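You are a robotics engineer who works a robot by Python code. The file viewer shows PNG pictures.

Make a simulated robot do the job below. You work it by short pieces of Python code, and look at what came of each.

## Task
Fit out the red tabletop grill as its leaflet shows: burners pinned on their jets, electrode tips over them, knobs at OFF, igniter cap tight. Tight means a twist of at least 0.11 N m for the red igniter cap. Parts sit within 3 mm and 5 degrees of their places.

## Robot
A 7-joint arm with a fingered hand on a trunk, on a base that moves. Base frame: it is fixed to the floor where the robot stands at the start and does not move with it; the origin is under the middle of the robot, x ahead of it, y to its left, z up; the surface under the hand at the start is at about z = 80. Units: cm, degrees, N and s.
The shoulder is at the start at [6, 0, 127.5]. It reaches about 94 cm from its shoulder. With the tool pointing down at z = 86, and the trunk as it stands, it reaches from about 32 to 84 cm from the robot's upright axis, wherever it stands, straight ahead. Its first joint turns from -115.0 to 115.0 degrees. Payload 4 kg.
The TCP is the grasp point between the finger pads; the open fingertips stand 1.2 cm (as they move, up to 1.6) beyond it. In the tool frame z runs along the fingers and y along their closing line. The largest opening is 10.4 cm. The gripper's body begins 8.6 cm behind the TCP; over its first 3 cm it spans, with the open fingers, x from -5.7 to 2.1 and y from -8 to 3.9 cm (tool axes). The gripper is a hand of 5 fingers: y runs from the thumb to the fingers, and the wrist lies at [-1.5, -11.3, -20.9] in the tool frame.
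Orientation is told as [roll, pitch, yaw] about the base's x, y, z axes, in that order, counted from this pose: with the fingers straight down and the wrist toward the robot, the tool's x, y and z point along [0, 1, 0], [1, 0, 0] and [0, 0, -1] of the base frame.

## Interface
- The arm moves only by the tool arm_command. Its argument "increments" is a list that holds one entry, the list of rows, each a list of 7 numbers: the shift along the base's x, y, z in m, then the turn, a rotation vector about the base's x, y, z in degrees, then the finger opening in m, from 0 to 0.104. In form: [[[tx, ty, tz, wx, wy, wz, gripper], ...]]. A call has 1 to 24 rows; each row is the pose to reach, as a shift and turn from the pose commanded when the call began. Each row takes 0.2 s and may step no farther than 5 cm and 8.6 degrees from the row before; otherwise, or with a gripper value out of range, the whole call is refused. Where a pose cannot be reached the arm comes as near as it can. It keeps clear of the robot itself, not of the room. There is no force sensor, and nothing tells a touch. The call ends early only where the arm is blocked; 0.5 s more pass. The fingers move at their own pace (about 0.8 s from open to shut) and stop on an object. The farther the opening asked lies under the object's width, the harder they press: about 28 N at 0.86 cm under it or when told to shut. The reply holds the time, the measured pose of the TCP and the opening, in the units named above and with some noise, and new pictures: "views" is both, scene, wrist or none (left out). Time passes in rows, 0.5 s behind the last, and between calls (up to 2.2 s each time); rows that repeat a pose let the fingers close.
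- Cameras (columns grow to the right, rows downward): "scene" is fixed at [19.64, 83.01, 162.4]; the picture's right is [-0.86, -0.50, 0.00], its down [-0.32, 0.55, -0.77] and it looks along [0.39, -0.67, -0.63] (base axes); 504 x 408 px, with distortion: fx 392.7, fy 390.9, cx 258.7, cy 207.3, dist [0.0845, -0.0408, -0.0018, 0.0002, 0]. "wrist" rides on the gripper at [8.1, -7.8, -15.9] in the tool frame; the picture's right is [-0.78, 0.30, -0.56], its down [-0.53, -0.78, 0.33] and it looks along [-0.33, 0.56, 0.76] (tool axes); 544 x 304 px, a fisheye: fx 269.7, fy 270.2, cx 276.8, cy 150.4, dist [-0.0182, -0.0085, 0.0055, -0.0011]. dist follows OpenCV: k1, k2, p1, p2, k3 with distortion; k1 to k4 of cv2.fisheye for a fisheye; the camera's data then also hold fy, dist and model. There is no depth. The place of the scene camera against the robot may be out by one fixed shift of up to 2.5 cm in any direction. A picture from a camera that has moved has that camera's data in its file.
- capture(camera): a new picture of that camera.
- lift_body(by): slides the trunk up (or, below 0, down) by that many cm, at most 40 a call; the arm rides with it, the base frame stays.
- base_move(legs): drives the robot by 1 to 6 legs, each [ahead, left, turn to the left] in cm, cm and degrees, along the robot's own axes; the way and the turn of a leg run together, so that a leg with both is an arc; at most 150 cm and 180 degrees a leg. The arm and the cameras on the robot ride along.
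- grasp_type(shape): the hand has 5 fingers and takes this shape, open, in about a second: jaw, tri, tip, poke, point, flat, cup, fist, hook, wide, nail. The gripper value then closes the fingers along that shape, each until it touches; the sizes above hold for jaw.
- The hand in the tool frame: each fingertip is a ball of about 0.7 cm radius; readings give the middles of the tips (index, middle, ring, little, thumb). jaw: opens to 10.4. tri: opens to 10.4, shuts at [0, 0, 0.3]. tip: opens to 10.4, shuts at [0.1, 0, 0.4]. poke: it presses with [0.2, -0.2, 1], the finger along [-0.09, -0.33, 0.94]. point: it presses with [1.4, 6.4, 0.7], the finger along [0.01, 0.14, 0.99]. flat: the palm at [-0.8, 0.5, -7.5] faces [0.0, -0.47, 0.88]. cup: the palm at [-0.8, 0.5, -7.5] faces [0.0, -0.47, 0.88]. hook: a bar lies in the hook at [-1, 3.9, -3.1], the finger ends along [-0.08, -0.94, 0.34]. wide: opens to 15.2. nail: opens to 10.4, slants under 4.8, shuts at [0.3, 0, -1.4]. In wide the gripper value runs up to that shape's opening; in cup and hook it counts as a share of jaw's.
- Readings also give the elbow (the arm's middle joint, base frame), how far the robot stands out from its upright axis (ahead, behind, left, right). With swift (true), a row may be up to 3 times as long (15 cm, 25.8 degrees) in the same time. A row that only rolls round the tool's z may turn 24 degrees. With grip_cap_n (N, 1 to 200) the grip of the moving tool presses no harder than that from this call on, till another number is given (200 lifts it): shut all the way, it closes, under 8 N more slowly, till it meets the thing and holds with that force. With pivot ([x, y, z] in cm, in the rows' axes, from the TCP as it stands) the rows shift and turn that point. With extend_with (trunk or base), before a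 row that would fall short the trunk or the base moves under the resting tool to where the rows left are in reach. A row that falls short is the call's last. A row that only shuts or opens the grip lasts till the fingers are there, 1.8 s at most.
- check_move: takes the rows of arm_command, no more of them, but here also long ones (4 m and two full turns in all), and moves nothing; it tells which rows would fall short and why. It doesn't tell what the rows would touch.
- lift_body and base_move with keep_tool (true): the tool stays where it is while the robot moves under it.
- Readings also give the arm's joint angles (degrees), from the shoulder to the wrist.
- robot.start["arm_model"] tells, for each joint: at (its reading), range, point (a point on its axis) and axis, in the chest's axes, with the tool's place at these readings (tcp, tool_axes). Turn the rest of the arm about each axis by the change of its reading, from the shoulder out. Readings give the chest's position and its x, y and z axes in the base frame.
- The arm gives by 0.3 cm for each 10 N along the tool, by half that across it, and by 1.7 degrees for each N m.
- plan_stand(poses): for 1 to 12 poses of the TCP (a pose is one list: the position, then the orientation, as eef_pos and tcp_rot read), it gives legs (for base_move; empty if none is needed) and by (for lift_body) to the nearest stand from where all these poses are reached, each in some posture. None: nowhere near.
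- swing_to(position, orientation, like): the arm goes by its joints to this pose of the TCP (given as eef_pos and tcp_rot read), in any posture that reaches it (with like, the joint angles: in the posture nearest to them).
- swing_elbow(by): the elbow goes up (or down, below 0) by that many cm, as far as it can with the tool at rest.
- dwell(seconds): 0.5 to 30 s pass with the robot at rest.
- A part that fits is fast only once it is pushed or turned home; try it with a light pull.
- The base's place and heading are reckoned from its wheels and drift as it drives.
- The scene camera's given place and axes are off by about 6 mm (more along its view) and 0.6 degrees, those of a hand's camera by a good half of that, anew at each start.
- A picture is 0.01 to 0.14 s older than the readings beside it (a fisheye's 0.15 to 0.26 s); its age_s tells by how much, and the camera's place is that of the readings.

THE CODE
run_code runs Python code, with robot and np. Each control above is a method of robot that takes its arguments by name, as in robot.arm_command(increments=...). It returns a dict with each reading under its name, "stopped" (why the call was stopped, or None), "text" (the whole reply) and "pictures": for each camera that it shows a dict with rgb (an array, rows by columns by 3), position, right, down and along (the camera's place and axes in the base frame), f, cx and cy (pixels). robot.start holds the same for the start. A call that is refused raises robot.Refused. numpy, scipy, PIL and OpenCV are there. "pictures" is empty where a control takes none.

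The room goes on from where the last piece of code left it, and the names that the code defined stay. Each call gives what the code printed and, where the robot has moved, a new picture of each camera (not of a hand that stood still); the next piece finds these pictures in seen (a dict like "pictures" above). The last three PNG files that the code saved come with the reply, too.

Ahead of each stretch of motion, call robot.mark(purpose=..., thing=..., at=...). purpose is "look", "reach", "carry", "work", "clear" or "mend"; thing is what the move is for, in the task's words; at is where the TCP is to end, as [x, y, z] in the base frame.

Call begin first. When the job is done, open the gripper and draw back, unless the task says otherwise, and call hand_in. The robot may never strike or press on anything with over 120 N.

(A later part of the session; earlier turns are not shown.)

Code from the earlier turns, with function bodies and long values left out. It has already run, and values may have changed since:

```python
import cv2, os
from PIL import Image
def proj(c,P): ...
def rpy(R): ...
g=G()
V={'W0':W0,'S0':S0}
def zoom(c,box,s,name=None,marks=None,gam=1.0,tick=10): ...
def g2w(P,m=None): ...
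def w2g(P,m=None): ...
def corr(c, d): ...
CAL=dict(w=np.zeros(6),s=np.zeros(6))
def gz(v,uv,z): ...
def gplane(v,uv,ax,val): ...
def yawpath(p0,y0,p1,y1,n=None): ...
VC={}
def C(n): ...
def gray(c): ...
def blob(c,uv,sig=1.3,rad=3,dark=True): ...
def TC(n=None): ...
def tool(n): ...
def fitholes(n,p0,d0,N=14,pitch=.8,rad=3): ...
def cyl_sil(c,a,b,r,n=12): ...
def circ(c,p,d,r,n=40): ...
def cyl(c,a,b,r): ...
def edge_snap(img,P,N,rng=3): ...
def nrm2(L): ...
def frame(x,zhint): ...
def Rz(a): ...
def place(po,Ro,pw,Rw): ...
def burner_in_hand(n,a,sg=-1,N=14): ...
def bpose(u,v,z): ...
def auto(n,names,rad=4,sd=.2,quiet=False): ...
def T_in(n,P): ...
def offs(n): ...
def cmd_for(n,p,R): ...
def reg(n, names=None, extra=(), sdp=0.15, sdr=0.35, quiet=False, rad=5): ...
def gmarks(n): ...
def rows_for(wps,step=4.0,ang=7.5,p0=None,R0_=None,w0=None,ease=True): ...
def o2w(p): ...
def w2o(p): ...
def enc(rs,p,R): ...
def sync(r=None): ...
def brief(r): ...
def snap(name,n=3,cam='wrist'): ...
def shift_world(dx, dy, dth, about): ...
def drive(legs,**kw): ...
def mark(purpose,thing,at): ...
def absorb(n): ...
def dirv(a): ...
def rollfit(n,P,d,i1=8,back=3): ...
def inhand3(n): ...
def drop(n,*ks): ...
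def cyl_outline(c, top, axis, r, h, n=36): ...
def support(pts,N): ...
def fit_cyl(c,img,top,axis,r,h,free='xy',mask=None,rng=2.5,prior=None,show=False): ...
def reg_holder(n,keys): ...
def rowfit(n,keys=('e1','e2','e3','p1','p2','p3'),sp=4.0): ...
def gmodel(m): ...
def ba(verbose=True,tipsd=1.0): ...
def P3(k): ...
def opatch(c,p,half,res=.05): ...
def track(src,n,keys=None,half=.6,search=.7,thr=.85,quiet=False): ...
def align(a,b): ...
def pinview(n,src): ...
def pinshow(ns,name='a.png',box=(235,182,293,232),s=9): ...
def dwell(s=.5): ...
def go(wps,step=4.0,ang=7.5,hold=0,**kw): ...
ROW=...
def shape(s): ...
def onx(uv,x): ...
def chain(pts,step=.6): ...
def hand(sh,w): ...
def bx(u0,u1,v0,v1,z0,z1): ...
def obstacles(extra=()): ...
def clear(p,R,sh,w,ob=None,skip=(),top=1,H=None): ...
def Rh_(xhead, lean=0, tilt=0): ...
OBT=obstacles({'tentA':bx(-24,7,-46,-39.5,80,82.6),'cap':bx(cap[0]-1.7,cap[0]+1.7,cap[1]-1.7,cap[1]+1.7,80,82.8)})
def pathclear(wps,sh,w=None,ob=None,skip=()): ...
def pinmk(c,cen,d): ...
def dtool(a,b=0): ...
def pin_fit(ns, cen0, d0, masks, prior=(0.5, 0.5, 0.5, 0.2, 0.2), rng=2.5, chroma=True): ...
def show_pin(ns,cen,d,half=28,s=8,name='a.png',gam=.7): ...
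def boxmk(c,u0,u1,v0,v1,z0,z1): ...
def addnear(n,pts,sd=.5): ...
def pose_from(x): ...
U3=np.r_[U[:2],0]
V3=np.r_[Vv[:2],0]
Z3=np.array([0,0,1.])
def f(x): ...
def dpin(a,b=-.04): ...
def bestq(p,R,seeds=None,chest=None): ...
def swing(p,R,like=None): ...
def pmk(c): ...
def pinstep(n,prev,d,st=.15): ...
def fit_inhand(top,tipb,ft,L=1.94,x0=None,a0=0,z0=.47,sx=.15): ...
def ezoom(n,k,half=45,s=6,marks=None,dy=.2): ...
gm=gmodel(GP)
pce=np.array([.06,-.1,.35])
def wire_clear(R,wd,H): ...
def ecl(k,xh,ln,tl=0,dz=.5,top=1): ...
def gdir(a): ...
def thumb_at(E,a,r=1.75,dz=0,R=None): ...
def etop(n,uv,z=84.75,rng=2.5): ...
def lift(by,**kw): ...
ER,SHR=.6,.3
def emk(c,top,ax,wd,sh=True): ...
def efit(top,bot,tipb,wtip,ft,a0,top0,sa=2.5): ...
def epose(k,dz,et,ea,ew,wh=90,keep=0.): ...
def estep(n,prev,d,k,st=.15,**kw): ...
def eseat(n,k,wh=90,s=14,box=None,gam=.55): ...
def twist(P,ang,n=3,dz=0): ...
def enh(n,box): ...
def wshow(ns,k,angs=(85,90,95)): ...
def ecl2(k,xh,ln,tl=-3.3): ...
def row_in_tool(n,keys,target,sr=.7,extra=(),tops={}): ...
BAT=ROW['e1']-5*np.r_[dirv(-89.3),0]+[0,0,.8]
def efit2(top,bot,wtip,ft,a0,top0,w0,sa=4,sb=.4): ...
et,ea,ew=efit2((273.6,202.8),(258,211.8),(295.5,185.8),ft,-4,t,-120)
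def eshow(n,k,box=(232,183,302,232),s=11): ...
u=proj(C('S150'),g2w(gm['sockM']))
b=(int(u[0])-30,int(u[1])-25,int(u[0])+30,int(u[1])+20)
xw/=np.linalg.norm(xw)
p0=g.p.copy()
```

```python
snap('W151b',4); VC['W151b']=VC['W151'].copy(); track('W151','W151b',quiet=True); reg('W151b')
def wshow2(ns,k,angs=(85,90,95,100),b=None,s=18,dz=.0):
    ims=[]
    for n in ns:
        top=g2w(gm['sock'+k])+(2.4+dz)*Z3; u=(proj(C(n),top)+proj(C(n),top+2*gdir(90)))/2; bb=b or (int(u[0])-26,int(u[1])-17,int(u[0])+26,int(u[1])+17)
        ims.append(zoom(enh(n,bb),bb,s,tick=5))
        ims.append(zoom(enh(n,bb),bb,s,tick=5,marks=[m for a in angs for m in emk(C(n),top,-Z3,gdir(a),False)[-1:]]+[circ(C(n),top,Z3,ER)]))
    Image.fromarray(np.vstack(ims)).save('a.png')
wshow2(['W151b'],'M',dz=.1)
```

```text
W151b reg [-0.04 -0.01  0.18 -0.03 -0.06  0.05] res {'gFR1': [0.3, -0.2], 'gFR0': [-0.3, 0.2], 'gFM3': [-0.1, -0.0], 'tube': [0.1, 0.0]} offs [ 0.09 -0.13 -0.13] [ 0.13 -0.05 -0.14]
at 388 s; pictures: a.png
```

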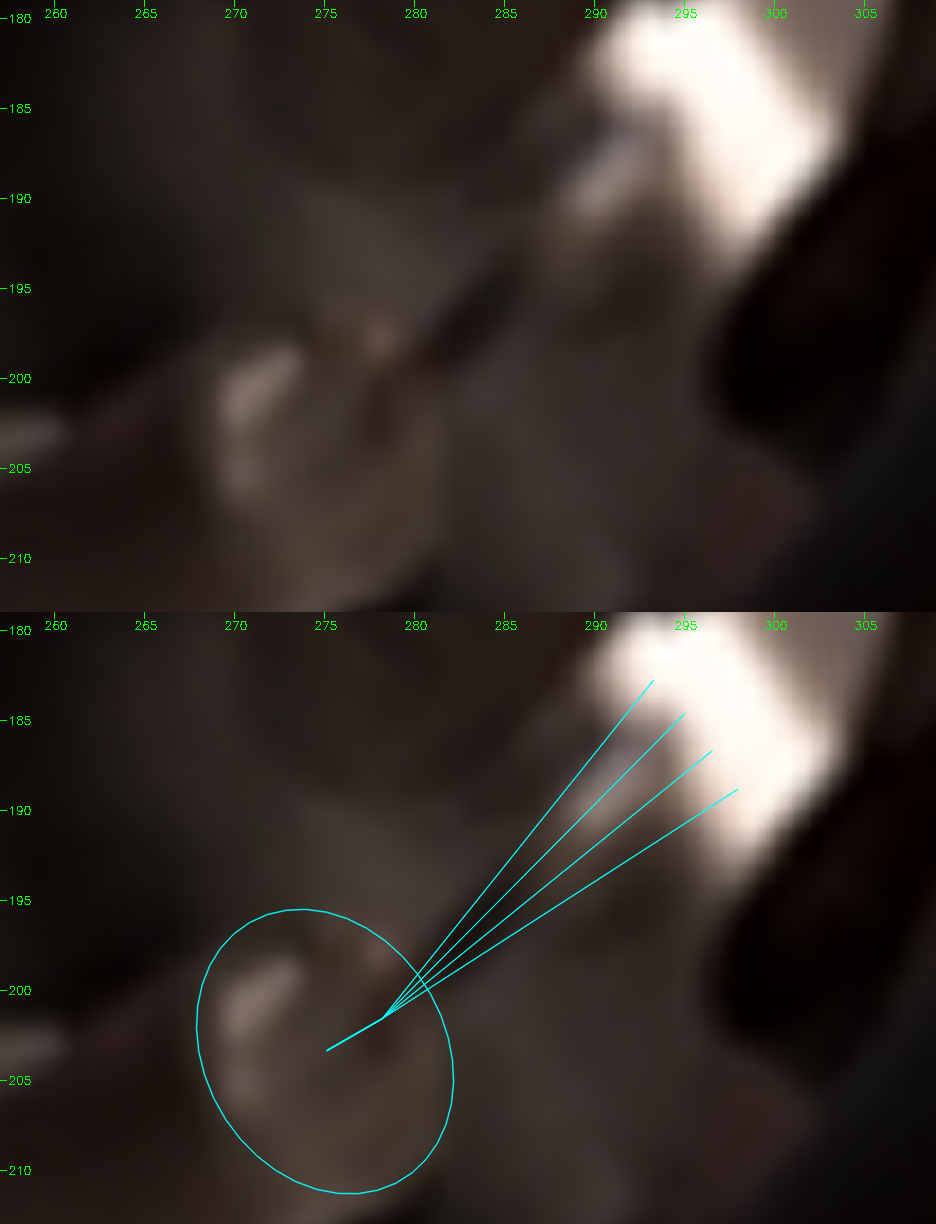

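```python
p,R=tool('W151b'); ax=g2w(gm['sockM']); 
zt=p[2]-.35
a_t=R.T@(np.array([ax[0],ax[1],zt])-p); print('axis in tool',a_t, 'pce',pce)
d=R@(a_t-np.array([.08,.0,a_t[2]])); d[2]=0; print(d)
mark('reach','electrode',g.p+d)
go([(g.p+d,None,1.8,.3)],hold=0)
go([(None,None,0)],hold=1,grip_cap_n=4)
def eview(n,prev,k):
    snap(n); VC[n]=VC[prev].copy(); track(prev,n,quiet=True); reg(n); print(np.array(g.last['fingertips'])[[0,4]].tolist())
    p,R=tool(n); ax=g2w(gm['sock'+k]); print('axis in tool',R.T@(np.array([ax[0],ax[1],p[2]-.35])-p),'tcp z',p[2].round(2))
eview('W152','W151','M'); wshow2(['W152'],'M',dz=.1)
```

```text
axis in tool [-0.087  0.099  0.356] pce [ 0.06 -0.1   0.35]
[0.151 0.123 0.   ]
t 389.2 pos [44.73  1.63 86.55] rot [ 4.2 -5.5 98.3] w 1.76 | cmd [44.63  1.59 86.3 ] [ 4.1 -5.7 98.2] | q [-49.0, 97.6, -52.2, 114.0, 116.7, 102.6, -172.1] 
t 390.6 pos [44.72  1.62 86.56] rot [ 4.2 -5.5 98.3] w 0.38 | cmd [44.63  1.59 86.3 ] [ 4.1 -5.7 98.2] | q [-49.0, 97.6, -52.2, 114.0, 116.6, 102.6, -172.1] 
W152 reg [ 0.01 -0.03  0.12  0.04  0.01  0.08] res {'gFR1': [0.3, -0.0], 'gFR0': [-0.3, 0.1], 'gFM3': [-0.1, -0.1], 'tube': [0.2, -0.0]} offs [ 0.06 -0.14 -0.16] [ 0.16 -0.05 -0.19]
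[[0.04, 1.0, 0.5], [0.03, -1.3, 0.33]]
axis in tool [ 0.115 -0.011  0.36 ] tcp z 86.46
at 391 s; pictures: scene, wrist, a.png
```

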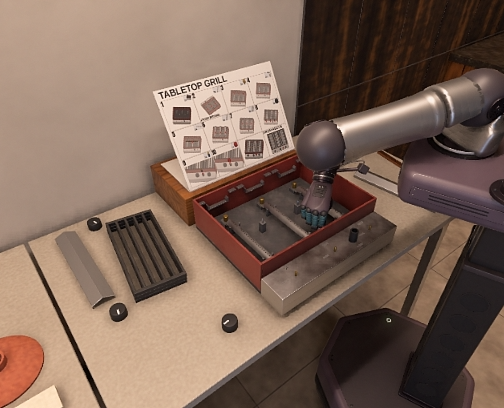

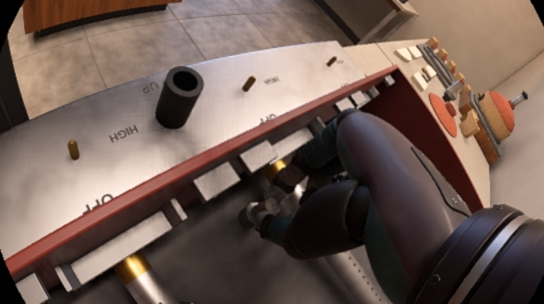

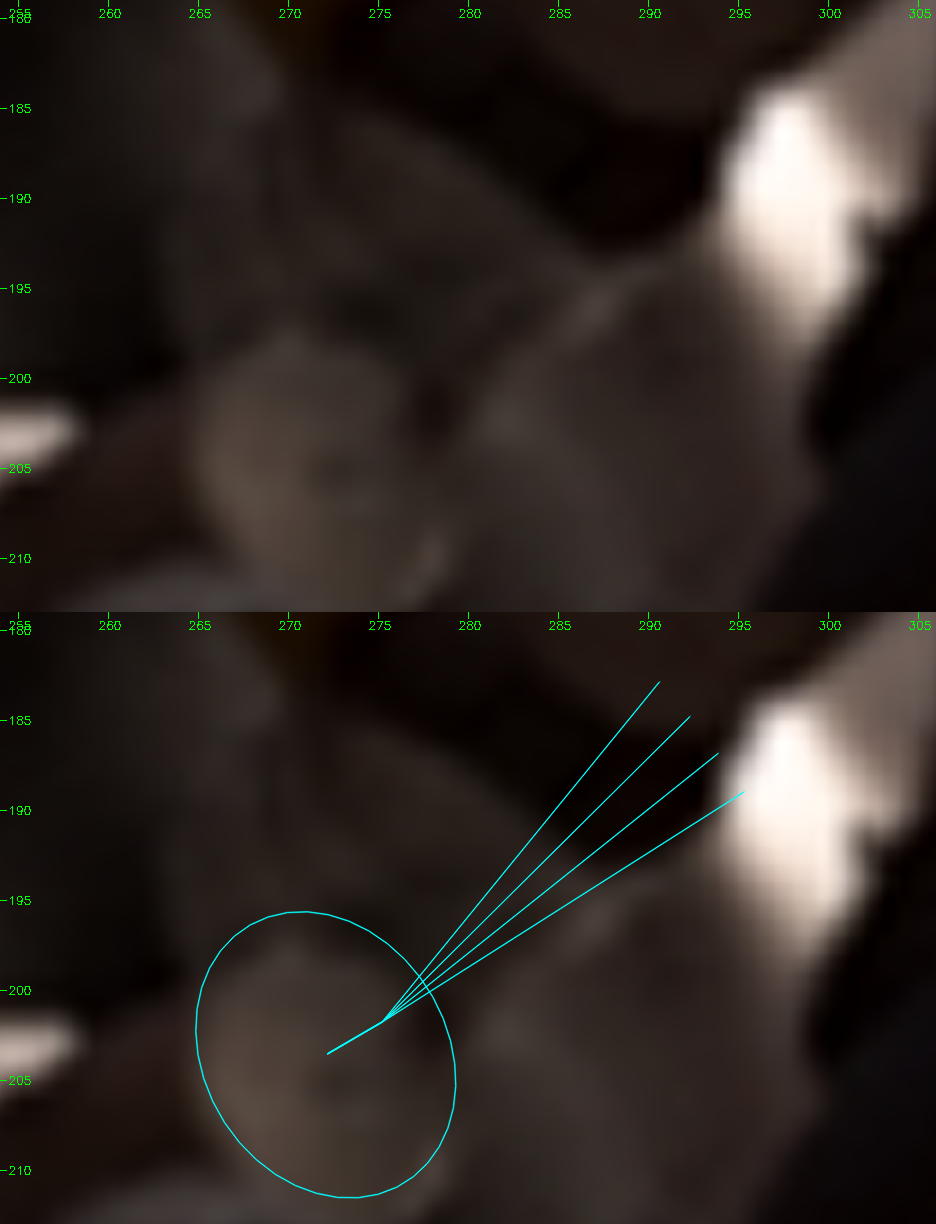

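```python
snap('W152b',4); VC['W152b']=VC['W152'].copy(); track('W152','W152b',quiet=True); reg('W152b')
def stretch(n,b,lo=2,hi=85,gam=.8):
    v=dict(V[n]); a=v['rgb'].astype(float); s=a[b[1]:b[3],b[0]:b[2]]
    l,h=np.percentile(s,lo),np.percentile(s,hi); v['rgb']=(np.clip((a-l)/(h-l),0,1)**gam*255).astype(np.uint8); return v
b=(245,178,305,222)
top=g2w(gm['sockM'])+2.5*Z3
Image.fromarray(np.vstack([zoom(stretch('W152b',b,hi=92),b,14,tick=5,marks=m) for m in(None,emk(C('W152b'),top,-Z3,gdir(90),False))])).save('a.png')
```

```text
W152b reg [ 0.01 -0.03  0.12  0.03  0.01  0.08] res {'gFR1': [0.3, -0.0], 'gFR0': [-0.3, 0.1], 'gFM3': [-0.1, -0.1], 'tube': [0.2, -0.0]} offs [ 0.06 -0.15 -0.16] [ 0.16 -0.05 -0.19]
at 391 s; pictures: a.png
```

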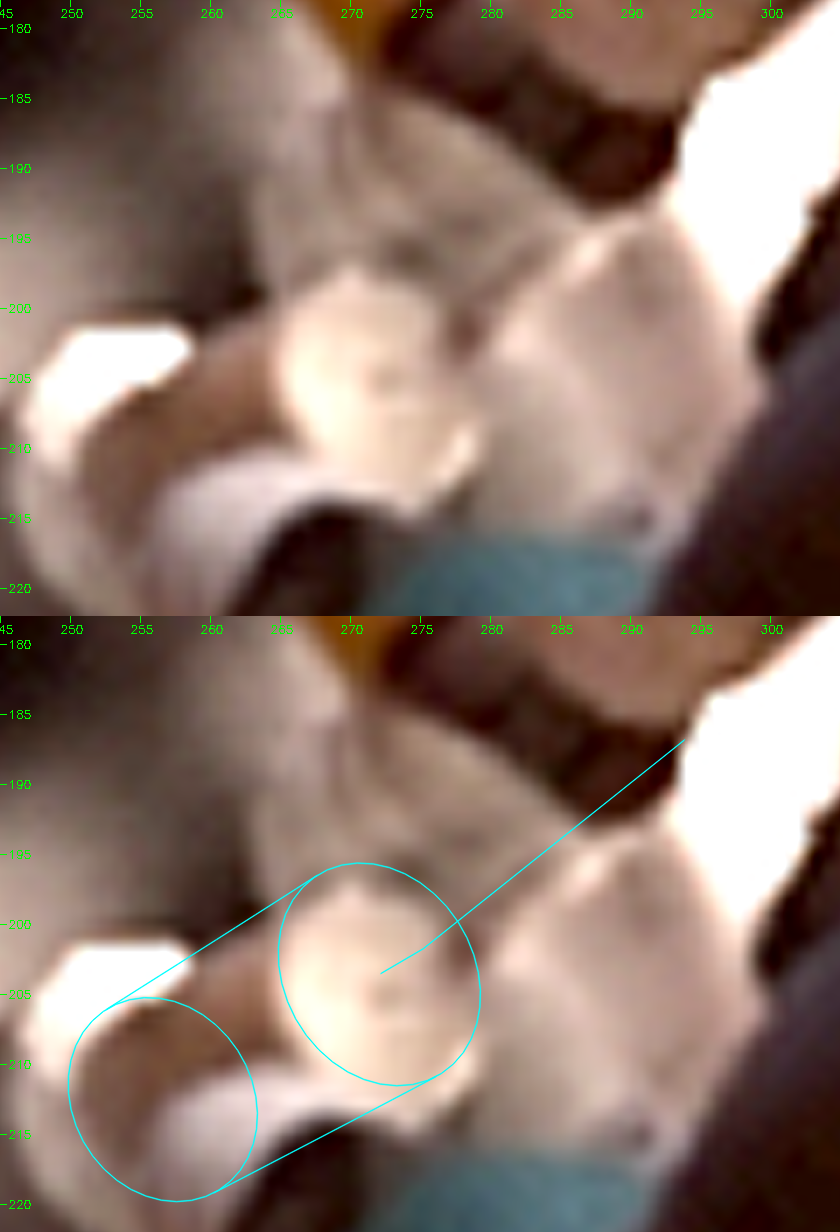

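```python
ctr=g2w(np.array([28,5,105.]))
L=[]
for n in V:
    try:
        c=C(n); d=ctr-c['position']; dist=np.linalg.norm(d); a=np.degrees(np.arccos(d@c['along']/dist))
        L.append((round(dist/c['f']*100,1),round(a),n))
    except Exception as e: pass
print(sorted([l for l in L if l[1]<45])[:25])
```

```text
[(np.float64(10.9), 34, 'W2'), (np.float64(12.4), 34, 'W18'), (np.float64(14.2), 36, 'W58'), (np.float64(14.3), 42, 'W59'), (np.float64(14.3), 43, 'W60'), (np.float64(14.3), 44, 'W61'), (np.float64(15.5), 34, 'W11'), (np.float64(16.2), 43, 'W12'), (np.float64(16.9), 34, 'W1'), (np.float64(20.6), 39, 'W123'), (np.float64(20.6), 40, 'W119'), (np.float64(20.8), 42, 'W120'), (np.float64(20.8), 42, 'W121'), (np.float64(20.8), 42, 'W122'), (np.float64(24.3), 38, 'W65'), (np.float64(24.3), 38, 'W66'), (np.float64(25.1), 37, 'W83'), (np.float64(25.1), 37, 'W87'), (np.float64(25.1), 38, 'W84'), (np.float64(25.1), 38, 'W85'), (np.float64(25.1), 38, 'W86'), (np.float64(31.7), 13, 'S0'), (np.float64(31.7), 13, 'S10'), (np.float64(31.7), 13, 'S12'), (np.float64(31.7), 13, 'S140')]
at 391 s; pictures: none, as the robot has not moved
```

```python
def leaf(n,s=26):
    c=C(n); a=np.arange(21,-24,-1/s); t=np.arange(31,-1,-1/s)
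    e=np.array([15.3,0,26.2]); e/=np.linalg.norm(e)
    A,Tt=np.meshgrid(a,t)
    P=np.stack([20.5+Tt*e[0],A,91.6+Tt*e[2]],-1)
    o=g2w(np.array([0,0,0.])); W=o+P[...,0:1]*U3+P[...,1:2]*V3+P[...,2:3]*Z3
    uv=proj(c,W).astype(np.float32)
    return cv2.remap(V[n]['rgb'],uv[...,0],uv[...,1],cv2.INTER_LANCZOS4)
Image.fromarray(leaf('W2')).save('a.png'); Image.fromarray(leaf('W18')).save('b.png'); Image.fromarray(leaf('W58')).save('c.png')
```

```text
at 391 s; pictures: a.png, b.png, c.png
```

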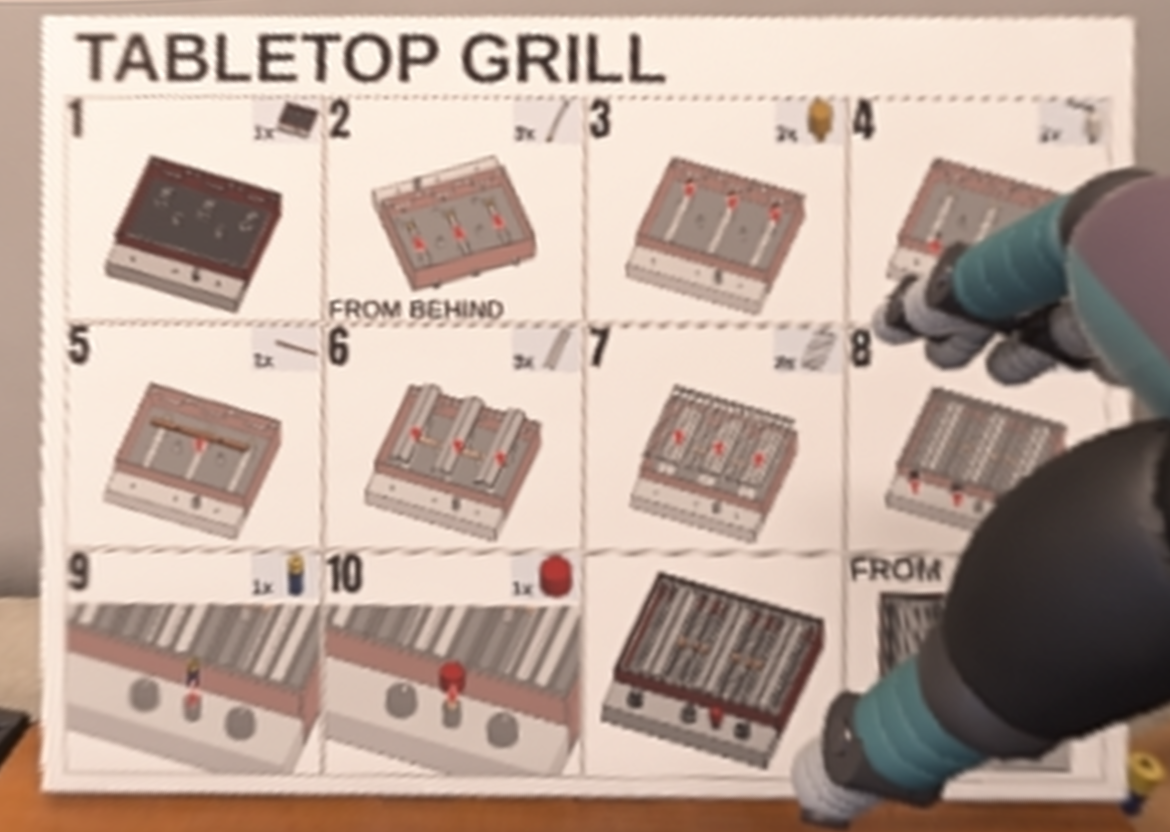

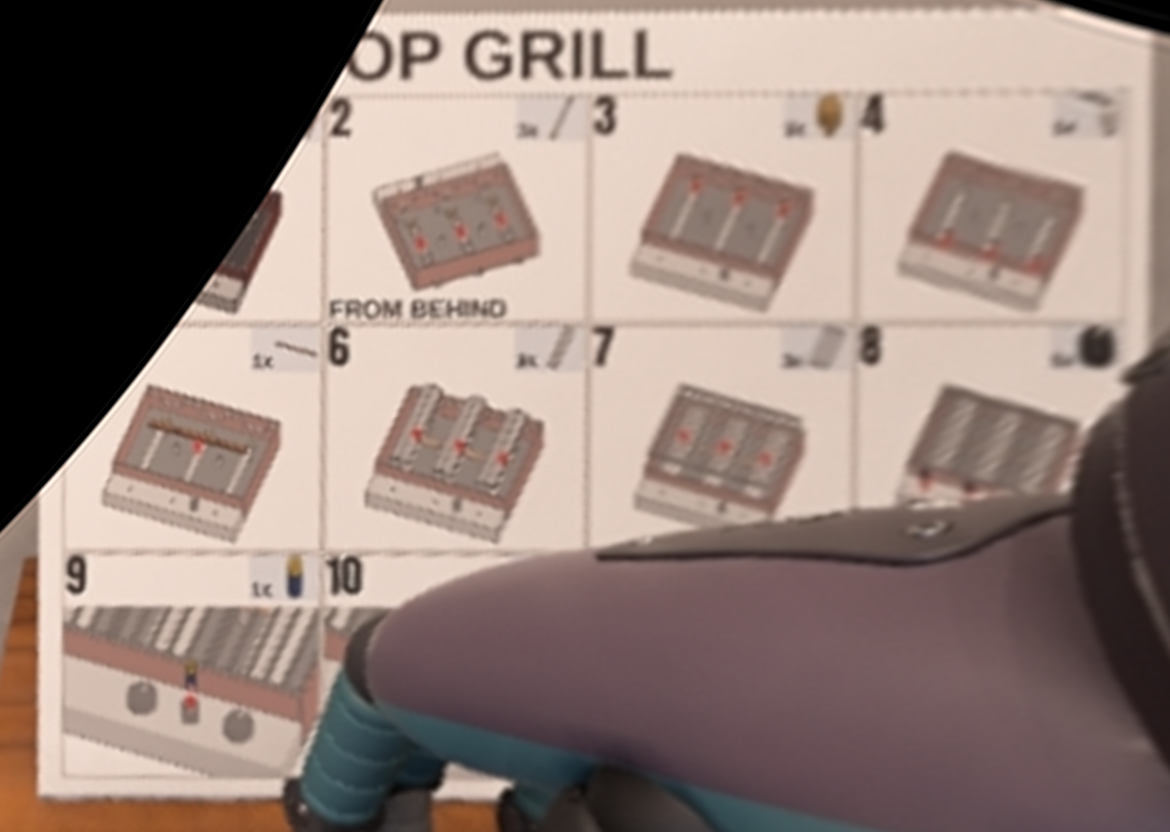

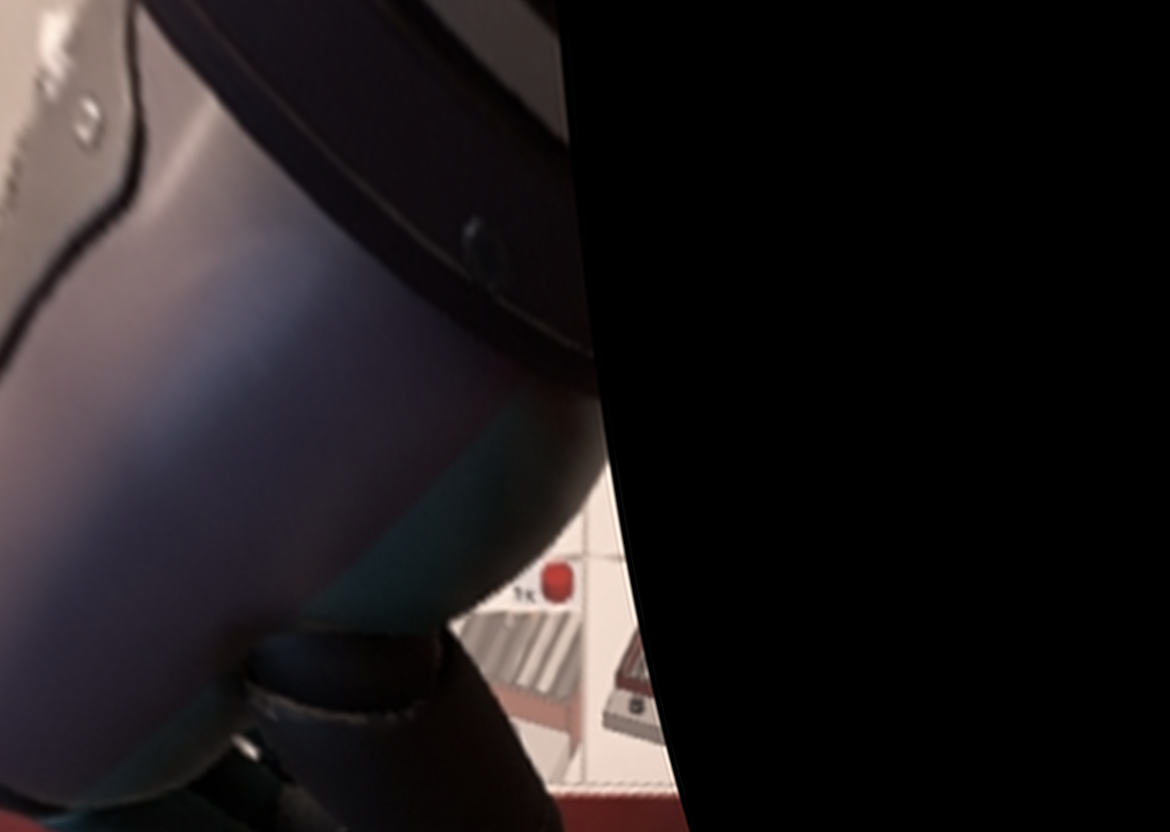

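```python
yw=g.R[:,1]*np.array([1,1,0]); yw/=np.linalg.norm(yw)
pM0=g.p+.16*yw
mark('work','electrode',pM0-1.3*Z3)
go([(pM0,None,None,.2),(pM0-.7*Z3,None,None,.35)],hold=1,grip_cap_n=10)
eview('W153','W152','M')
def eshow2(n,k,dz=.1,b=(245,178,305,222),s=14,hi=92):
    top=g2w(gm['sock'+k])+(2.4+dz)*Z3
    Image.fromarray(np.vstack([zoom(stretch(n,b,hi=hi),b,s,tick=5,marks=m) for m in(None,emk(C(n),top,-Z3,gdir(90),False))])).save('a.png')
eshow2('W153','M',0)
```

```text
t 391.9 pos [44.67  1.72 86.21] rot [ 4.3 -5.4 98.3] w 0.25 | cmd [44.61  1.75 85.6 ] [ 4.1 -5.7 98.2] | q [-49.4, 97.9, -52.2, 113.8, 117.1, 102.7, -171.6] 
W153 reg [-0.   -0.06 -0.04  0.15 -0.06  0.11] res {'gFR1': [0.2, 0.1], 'gFR0': [-0.3, 0.1], 'gFM3': [-0.0, -0.1], 'tube': [0.1, -0.2]} offs [ 0.06 -0.16 -0.57] [-0.02 -0.22 -0.23]
[[0.19, 0.92, 0.48], [0.0, -1.18, 0.23]]
axis in tool [ 0.12  -0.185  0.343] tcp z 86.17
at 392 s; pictures: scene, wrist, a.png
```

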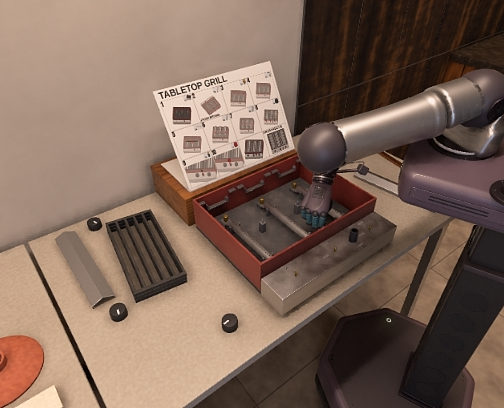

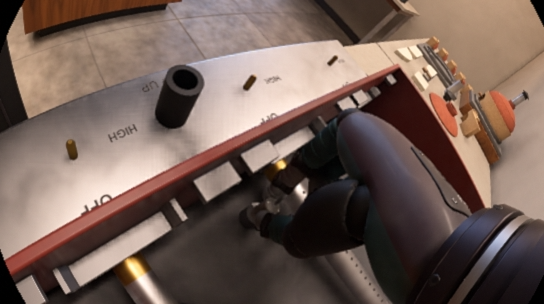

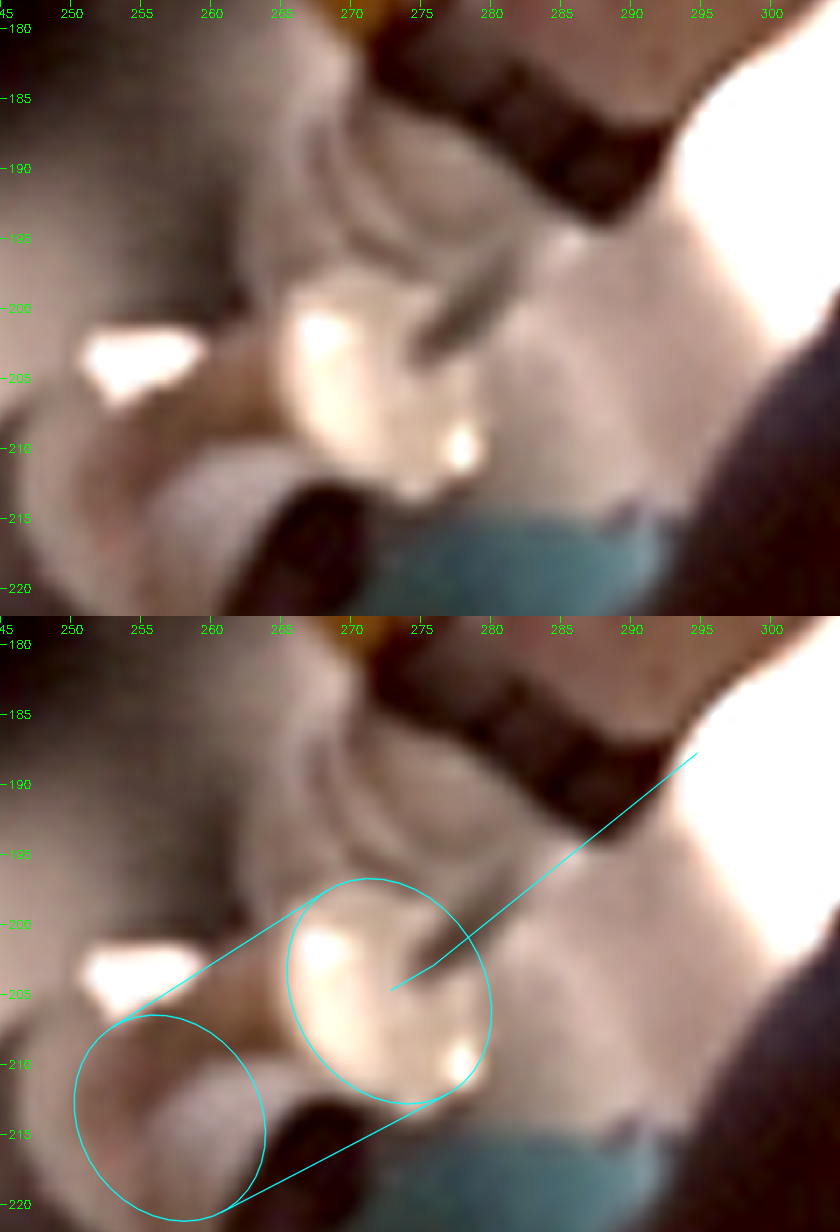

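```python
go([(pM0-1.25*Z3,None,None,.3)],hold=1)
eview('W154','W153','M'); eshow2('W154','M',0)
```

```text
t 393.0 pos [44.64  1.57 85.78] rot [ 4.2 -5.5 98.3] w 0.25 | cmd [44.61  1.75 85.05] [ 4.1 -5.7 98.2] | q [-49.2, 98.3, -51.7, 113.4, 117.5, 102.3, -171.7] 
W154 reg [ 0.05 -0.03  0.1   0.04  0.03  0.13] res {'gFR1': [0.3, -0.1], 'gFR0': [-0.3, 0.2], 'gFM3': [-0.1, -0.1], 'tube': [0.1, -0.1]} offs [ 0.03 -0.14 -0.78] [ 0.03  0.02 -0.17]
[[0.19, 0.92, 0.48], [0.0, -1.18, 0.23]]
axis in tool [ 0.142 -0.162  0.347] tcp z 85.83
at 393 s; pictures: scene, wrist, a.png
```

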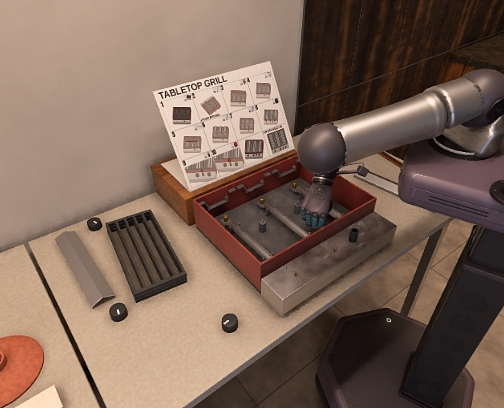

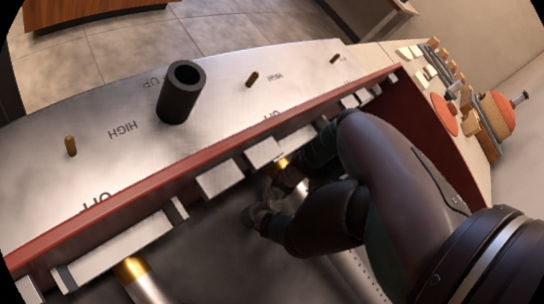

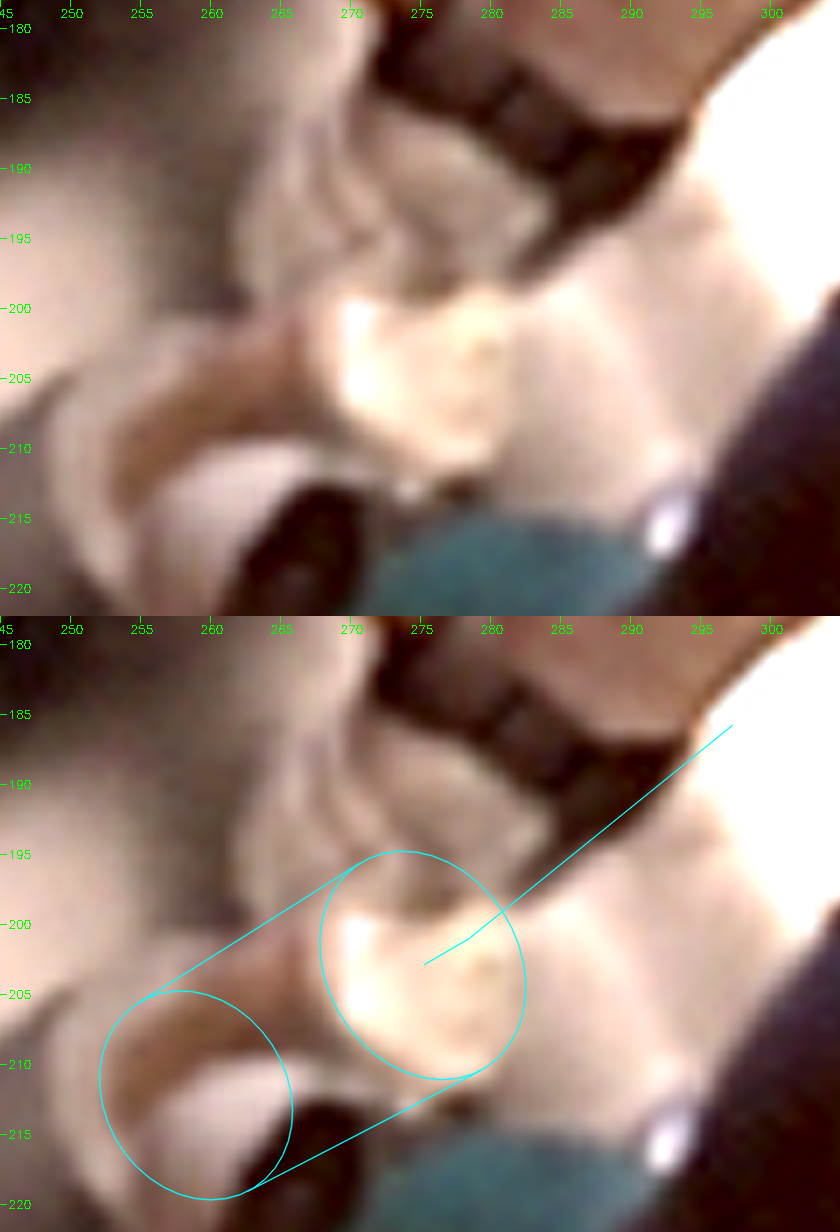

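```python
go([(pM0-.45*Z3,None,None,.4)],hold=1)
eview('W155','W154','M'); eshow2('W155','M',0); im1=Image.open('a.png').copy()
go([(pM0-.1*Z3,None,None,.2)],hold=1)
eview('W156','W155','M'); eshow2('W156','M',0); im2=Image.open('a.png').copy()
Image.fromarray(np.vstack([np.array(im1)[616:],np.array(im2)[616:]])).save('a.png')
```

```text
t 394.1 pos [44.64  1.66 85.96] rot [ 4.2 -5.4 98.3] w 0.18 | cmd [44.61  1.75 85.85] [ 4.1 -5.7 98.2] | q [-49.2, 97.9, -51.8, 113.7, 117.2, 102.2, -171.9] 
W155 reg [ 0.    0.1   0.15 -0.12 -0.    0.05] res {'gFR1': [0.3, 0.0], 'gFR0': [-0.3, 0.2], 'gFM3': [-0.2, -0.2], 'tube': [0.2, 0.0]} offs [ 0.03 -0.12 -0.07] [ 0.38 -0.   -0.09]
[[0.19, 0.92, 0.48], [0.0, -1.39, 0.39]]
axis in tool [ 0.138 -0.139  0.349] tcp z 85.92
t 395.2 pos [44.7   1.64 86.45] rot [ 4.2 -5.5 98.3] w 0.27 | cmd [44.61  1.75 86.2 ] [ 4.1 -5.7 98.2] | q [-49.2, 97.5, -52.2, 114.1, 116.7, 102.6, -171.9] 
W156 reg [-0.05 -0.02  0.12 -0.01 -0.05  0.07] res {'gFR1': [0.2, -0.1], 'gFR0': [-0.3, 0.1], 'gFM3': [-0.1, -0.1], 'tube': [0.1, 0.0]} offs [ 0.01 -0.12 -0.11] [ 0.14 -0.13 -0.12]
[[0.07, 0.94, 0.61], [0.04, -1.24, 0.32]]
axis in tool [ 0.164 -0.143  0.351] tcp z 86.31
at 395 s; pictures: scene, wrist, a.png
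```

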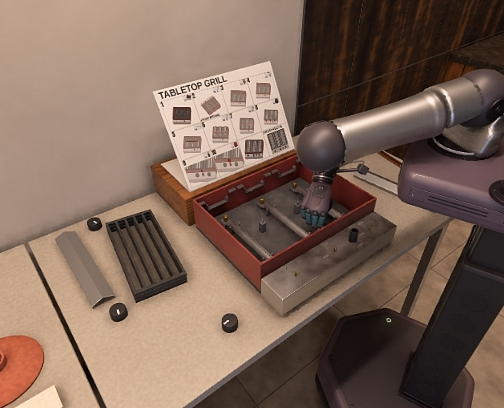

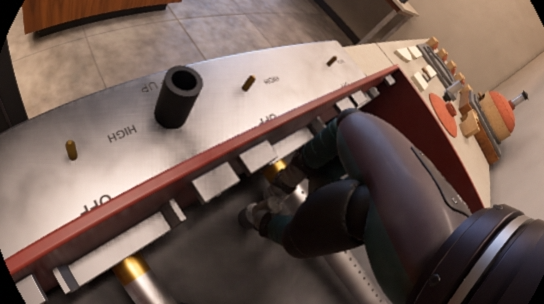

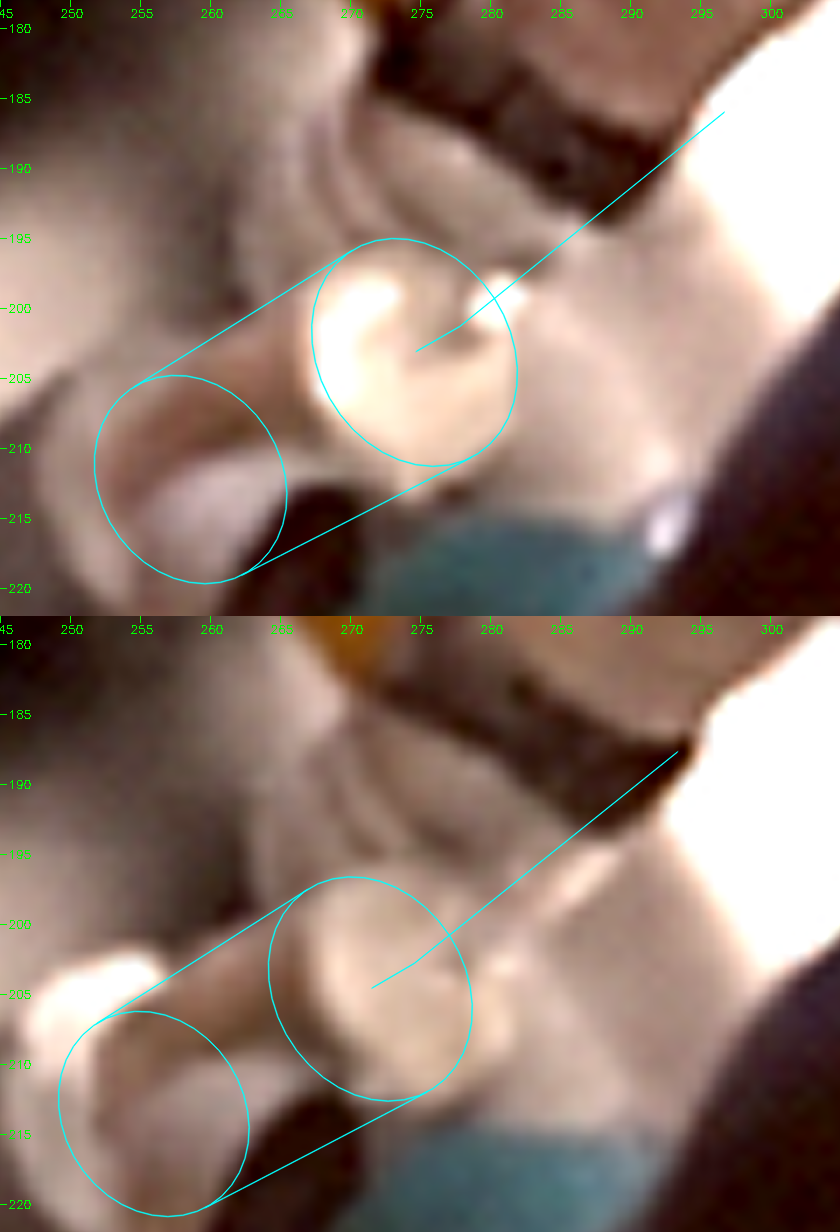

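```python
mark('work','electrode',pM0-.75*Z3)
go([(pM0-.75*Z3,None,None,.35)],hold=0,grip_cap_n=5)
mark('clear','electrode',pM0+.6*Z3)
go([(None,None,2.2)],hold=0)
go([(pM0+.3*Z3,None,2.4,.6)],hold=1)
eview('W157','W156','M'); eshow2('W157','M',0)
```

```text
t 396.6 pos [44.57  1.76 85.8 ] rot [ 4.2 -5.5 98.3] w 0.35 | cmd [44.61  1.75 85.55] [ 4.1 -5.7 98.2] | q [-49.0, 97.9, -51.6, 113.5, 117.1, 102.0, -172.0] 
t 398.1 pos [44.66  1.57 85.54] rot [ 4.2 -5.5 98.3] w 2.33 | cmd [44.61  1.75 85.55] [ 4.1 -5.7 98.2] | q [-48.9, 98.1, -51.4, 113.3, 117.3, 101.9, -172.0] 
t 399.2 pos [44.71  1.7  86.75] rot [ 4.2 -5.5 98.3] w 2.41 | cmd [44.61  1.75 86.6 ] [ 4.1 -5.7 98.2] | q [-49.6, 97.4, -52.6, 114.4, 116.7, 103.0, -171.6] 
W157 reg [-0.04  0.04  0.14 -0.08 -0.04  0.05] res {'gFR1': [0.2, -0.0], 'gFR0': [-0.3, 0.1], 'gFM3': [-0.1, -0.1], 'tube': [0.2, 0.1]} offs [-0.   -0.14 -0.05] [ 0.17 -0.03 -0.04]
[[-0.02, 1.9, 0.41], [0.0, -2.02, 0.25]]
axis in tool [ 0.174 -0.159  0.35 ] tcp z 86.65
at 399 s; pictures: scene, wrist, a.png
```

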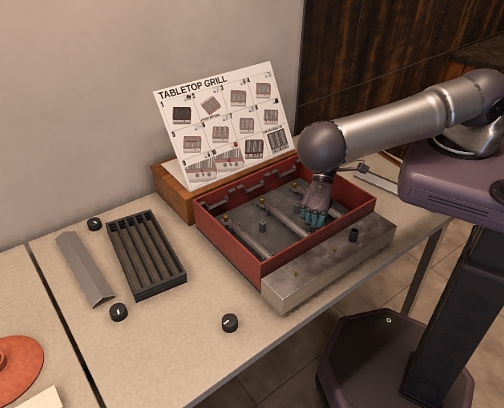

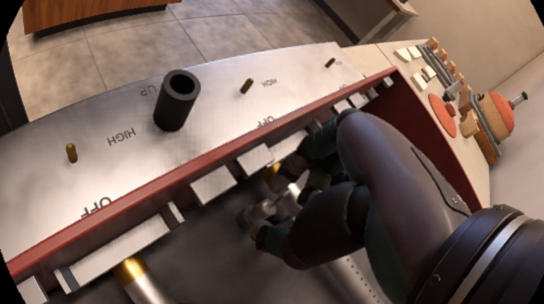

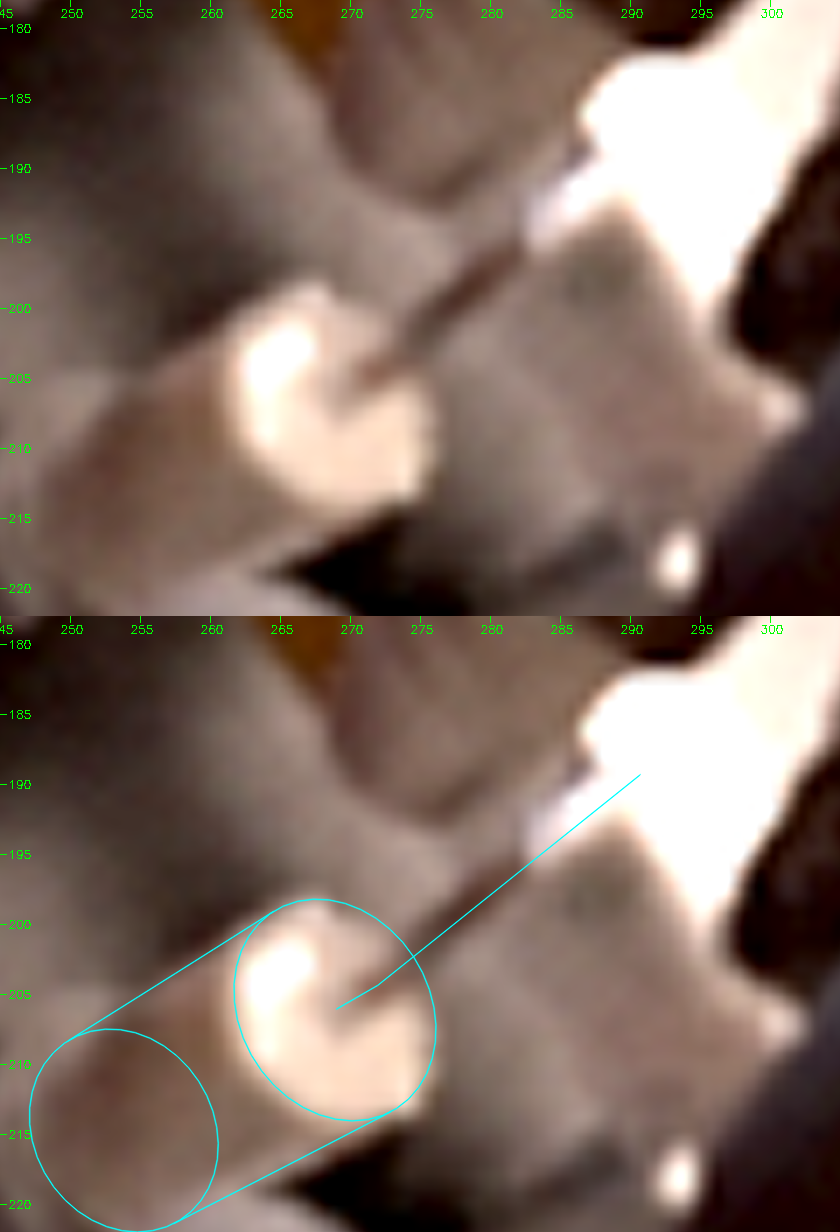

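```python
wshow2(['W157'],'M',angs=(85,90,95),dz=0)
print(ROW, BAT)
for n in('W139','W140','W142','W143'): print(n,V[n]['cmd'][0].round(2),np.round(rpy(V[n]['cmd'][1]),1), V[n]['rd'].keys() if n=='W139' else '')
```

```text
{'e1': array([ 68.6 , -40.23,  84.78]), 'e2': array([ 68.649, -44.23 ,  84.78 ]), 'e3': array([ 68.698, -48.229,  84.78 ]), 'p1': array([ 69.397, -52.939,  84.   ]), 'p2': array([ 69.23 , -56.936,  84.   ]), 'p3': array([ 69.062, -60.932,  84.   ])} [ 68.539 -35.23   85.58 ]
W139 [ 68.52 -44.46  87.07] [  4.    0.  -60.8] dict_keys(['stopped', 'time_s', 'eef_pos', 'tcp_rot', 'width', 'shape', 'fingertips', 'joint angles', 'elbow', "joints allow a turn about the tool's z of", 'trunk travel left (down, up)', 'robot x, y, heading', 'stands out', 'chest position', 'chest axes'])
W140 [ 68.52 -44.34  84.4 ] [  4.    0.  -60.8] 
W142 [ 68.52 -44.34  87.6 ] [  4.    0.  -60.8] 
W143 [44.58  1.47 89.12] [ 4.1 -5.6 98.3]
at 399 s; pictures: a.png
```

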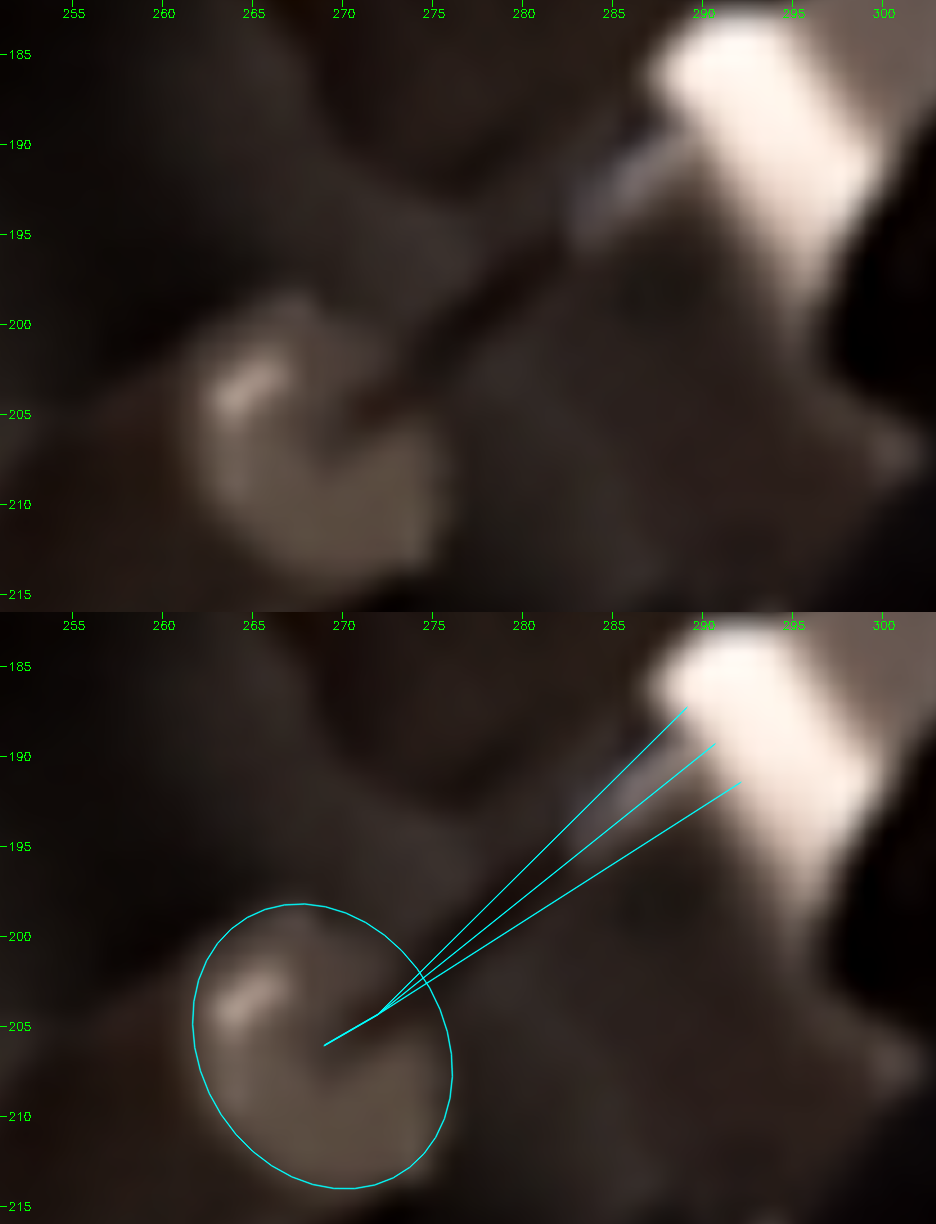

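```python
ims=[]
for n in('W139','W142'):
    c=corr(V[n],CAL['w']); t=ROW['e3']+np.array([-.2,.1,0]); u=proj(c,t); b=(int(u[0])-40,int(u[1])-25,int(u[0])+40,int(u[1])+25)
    ims.append(zoom(V[n],b,11,gam=.7,marks=emk(c,t,-Z3,gdir(291),False)))
Image.fromarray(np.vstack(ims)).save('a.png')
pL,RL=epose('L',0,et,ea,ew)
print(pL,rpy(RL),clear(pL,RL,'tip',2.4,OBT,top=5))
print(bestq(pL,RL,seeds=[g.last['joint angles']]))
print(list(OBT.keys()) if isinstance(OBT,dict) else [o[0] for o in OBT])
```

```text
[49.678 14.552 86.418] [ 4.131 -5.584 98.265] [(('index', 'tlFL'), 0.19), (('index', 'burnL'), 0.34), (('index', 'tpFL1'), 1.21), (('thumb', 'sockL'), 1.21), (('index', 'front'), 1.22)]
(20, array([ -60.,   91.,  -50.,  104.,  122.,   91., -152.]))
['floor', 'table', 'back', 'front', 'left', 'right', 'panel', 'block', 'tube', 'tlBL', 'tpBL0', 'glBL0', 'tpBL1', 'glBL1', 'tlFL', 'tpFL0', 'glFL0', 'tpFL1', 'glFL1', 'padL', 'sockL', 'crL6', 'crL-9', 'burnL', 'stemL', 'tlBM', 'tpBM0', 'glBM0', 'tpBM1', 'glBM1', 'tlFM', 'tpFM0', 'glFM0', 'tpFM1', 'glFM1', 'padM', 'sockM', 'crM6', 'crM-9', 'burnM', 'stemM', 'tlBR', 'tpBR0', 'glBR0', 'tpBR1', 'glBR1', 'tlFR', 'tpFR0', 'glFR0', 'tpFR1', 'glFR1', 'padR', 'sockR', 'crR6', 'crR-9', 'burnR', 'stemR', 'post1', 'peg1', 'post-1', 'peg-1', 'tentA', 'cap']
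at 399 s; pictures: a.png
```

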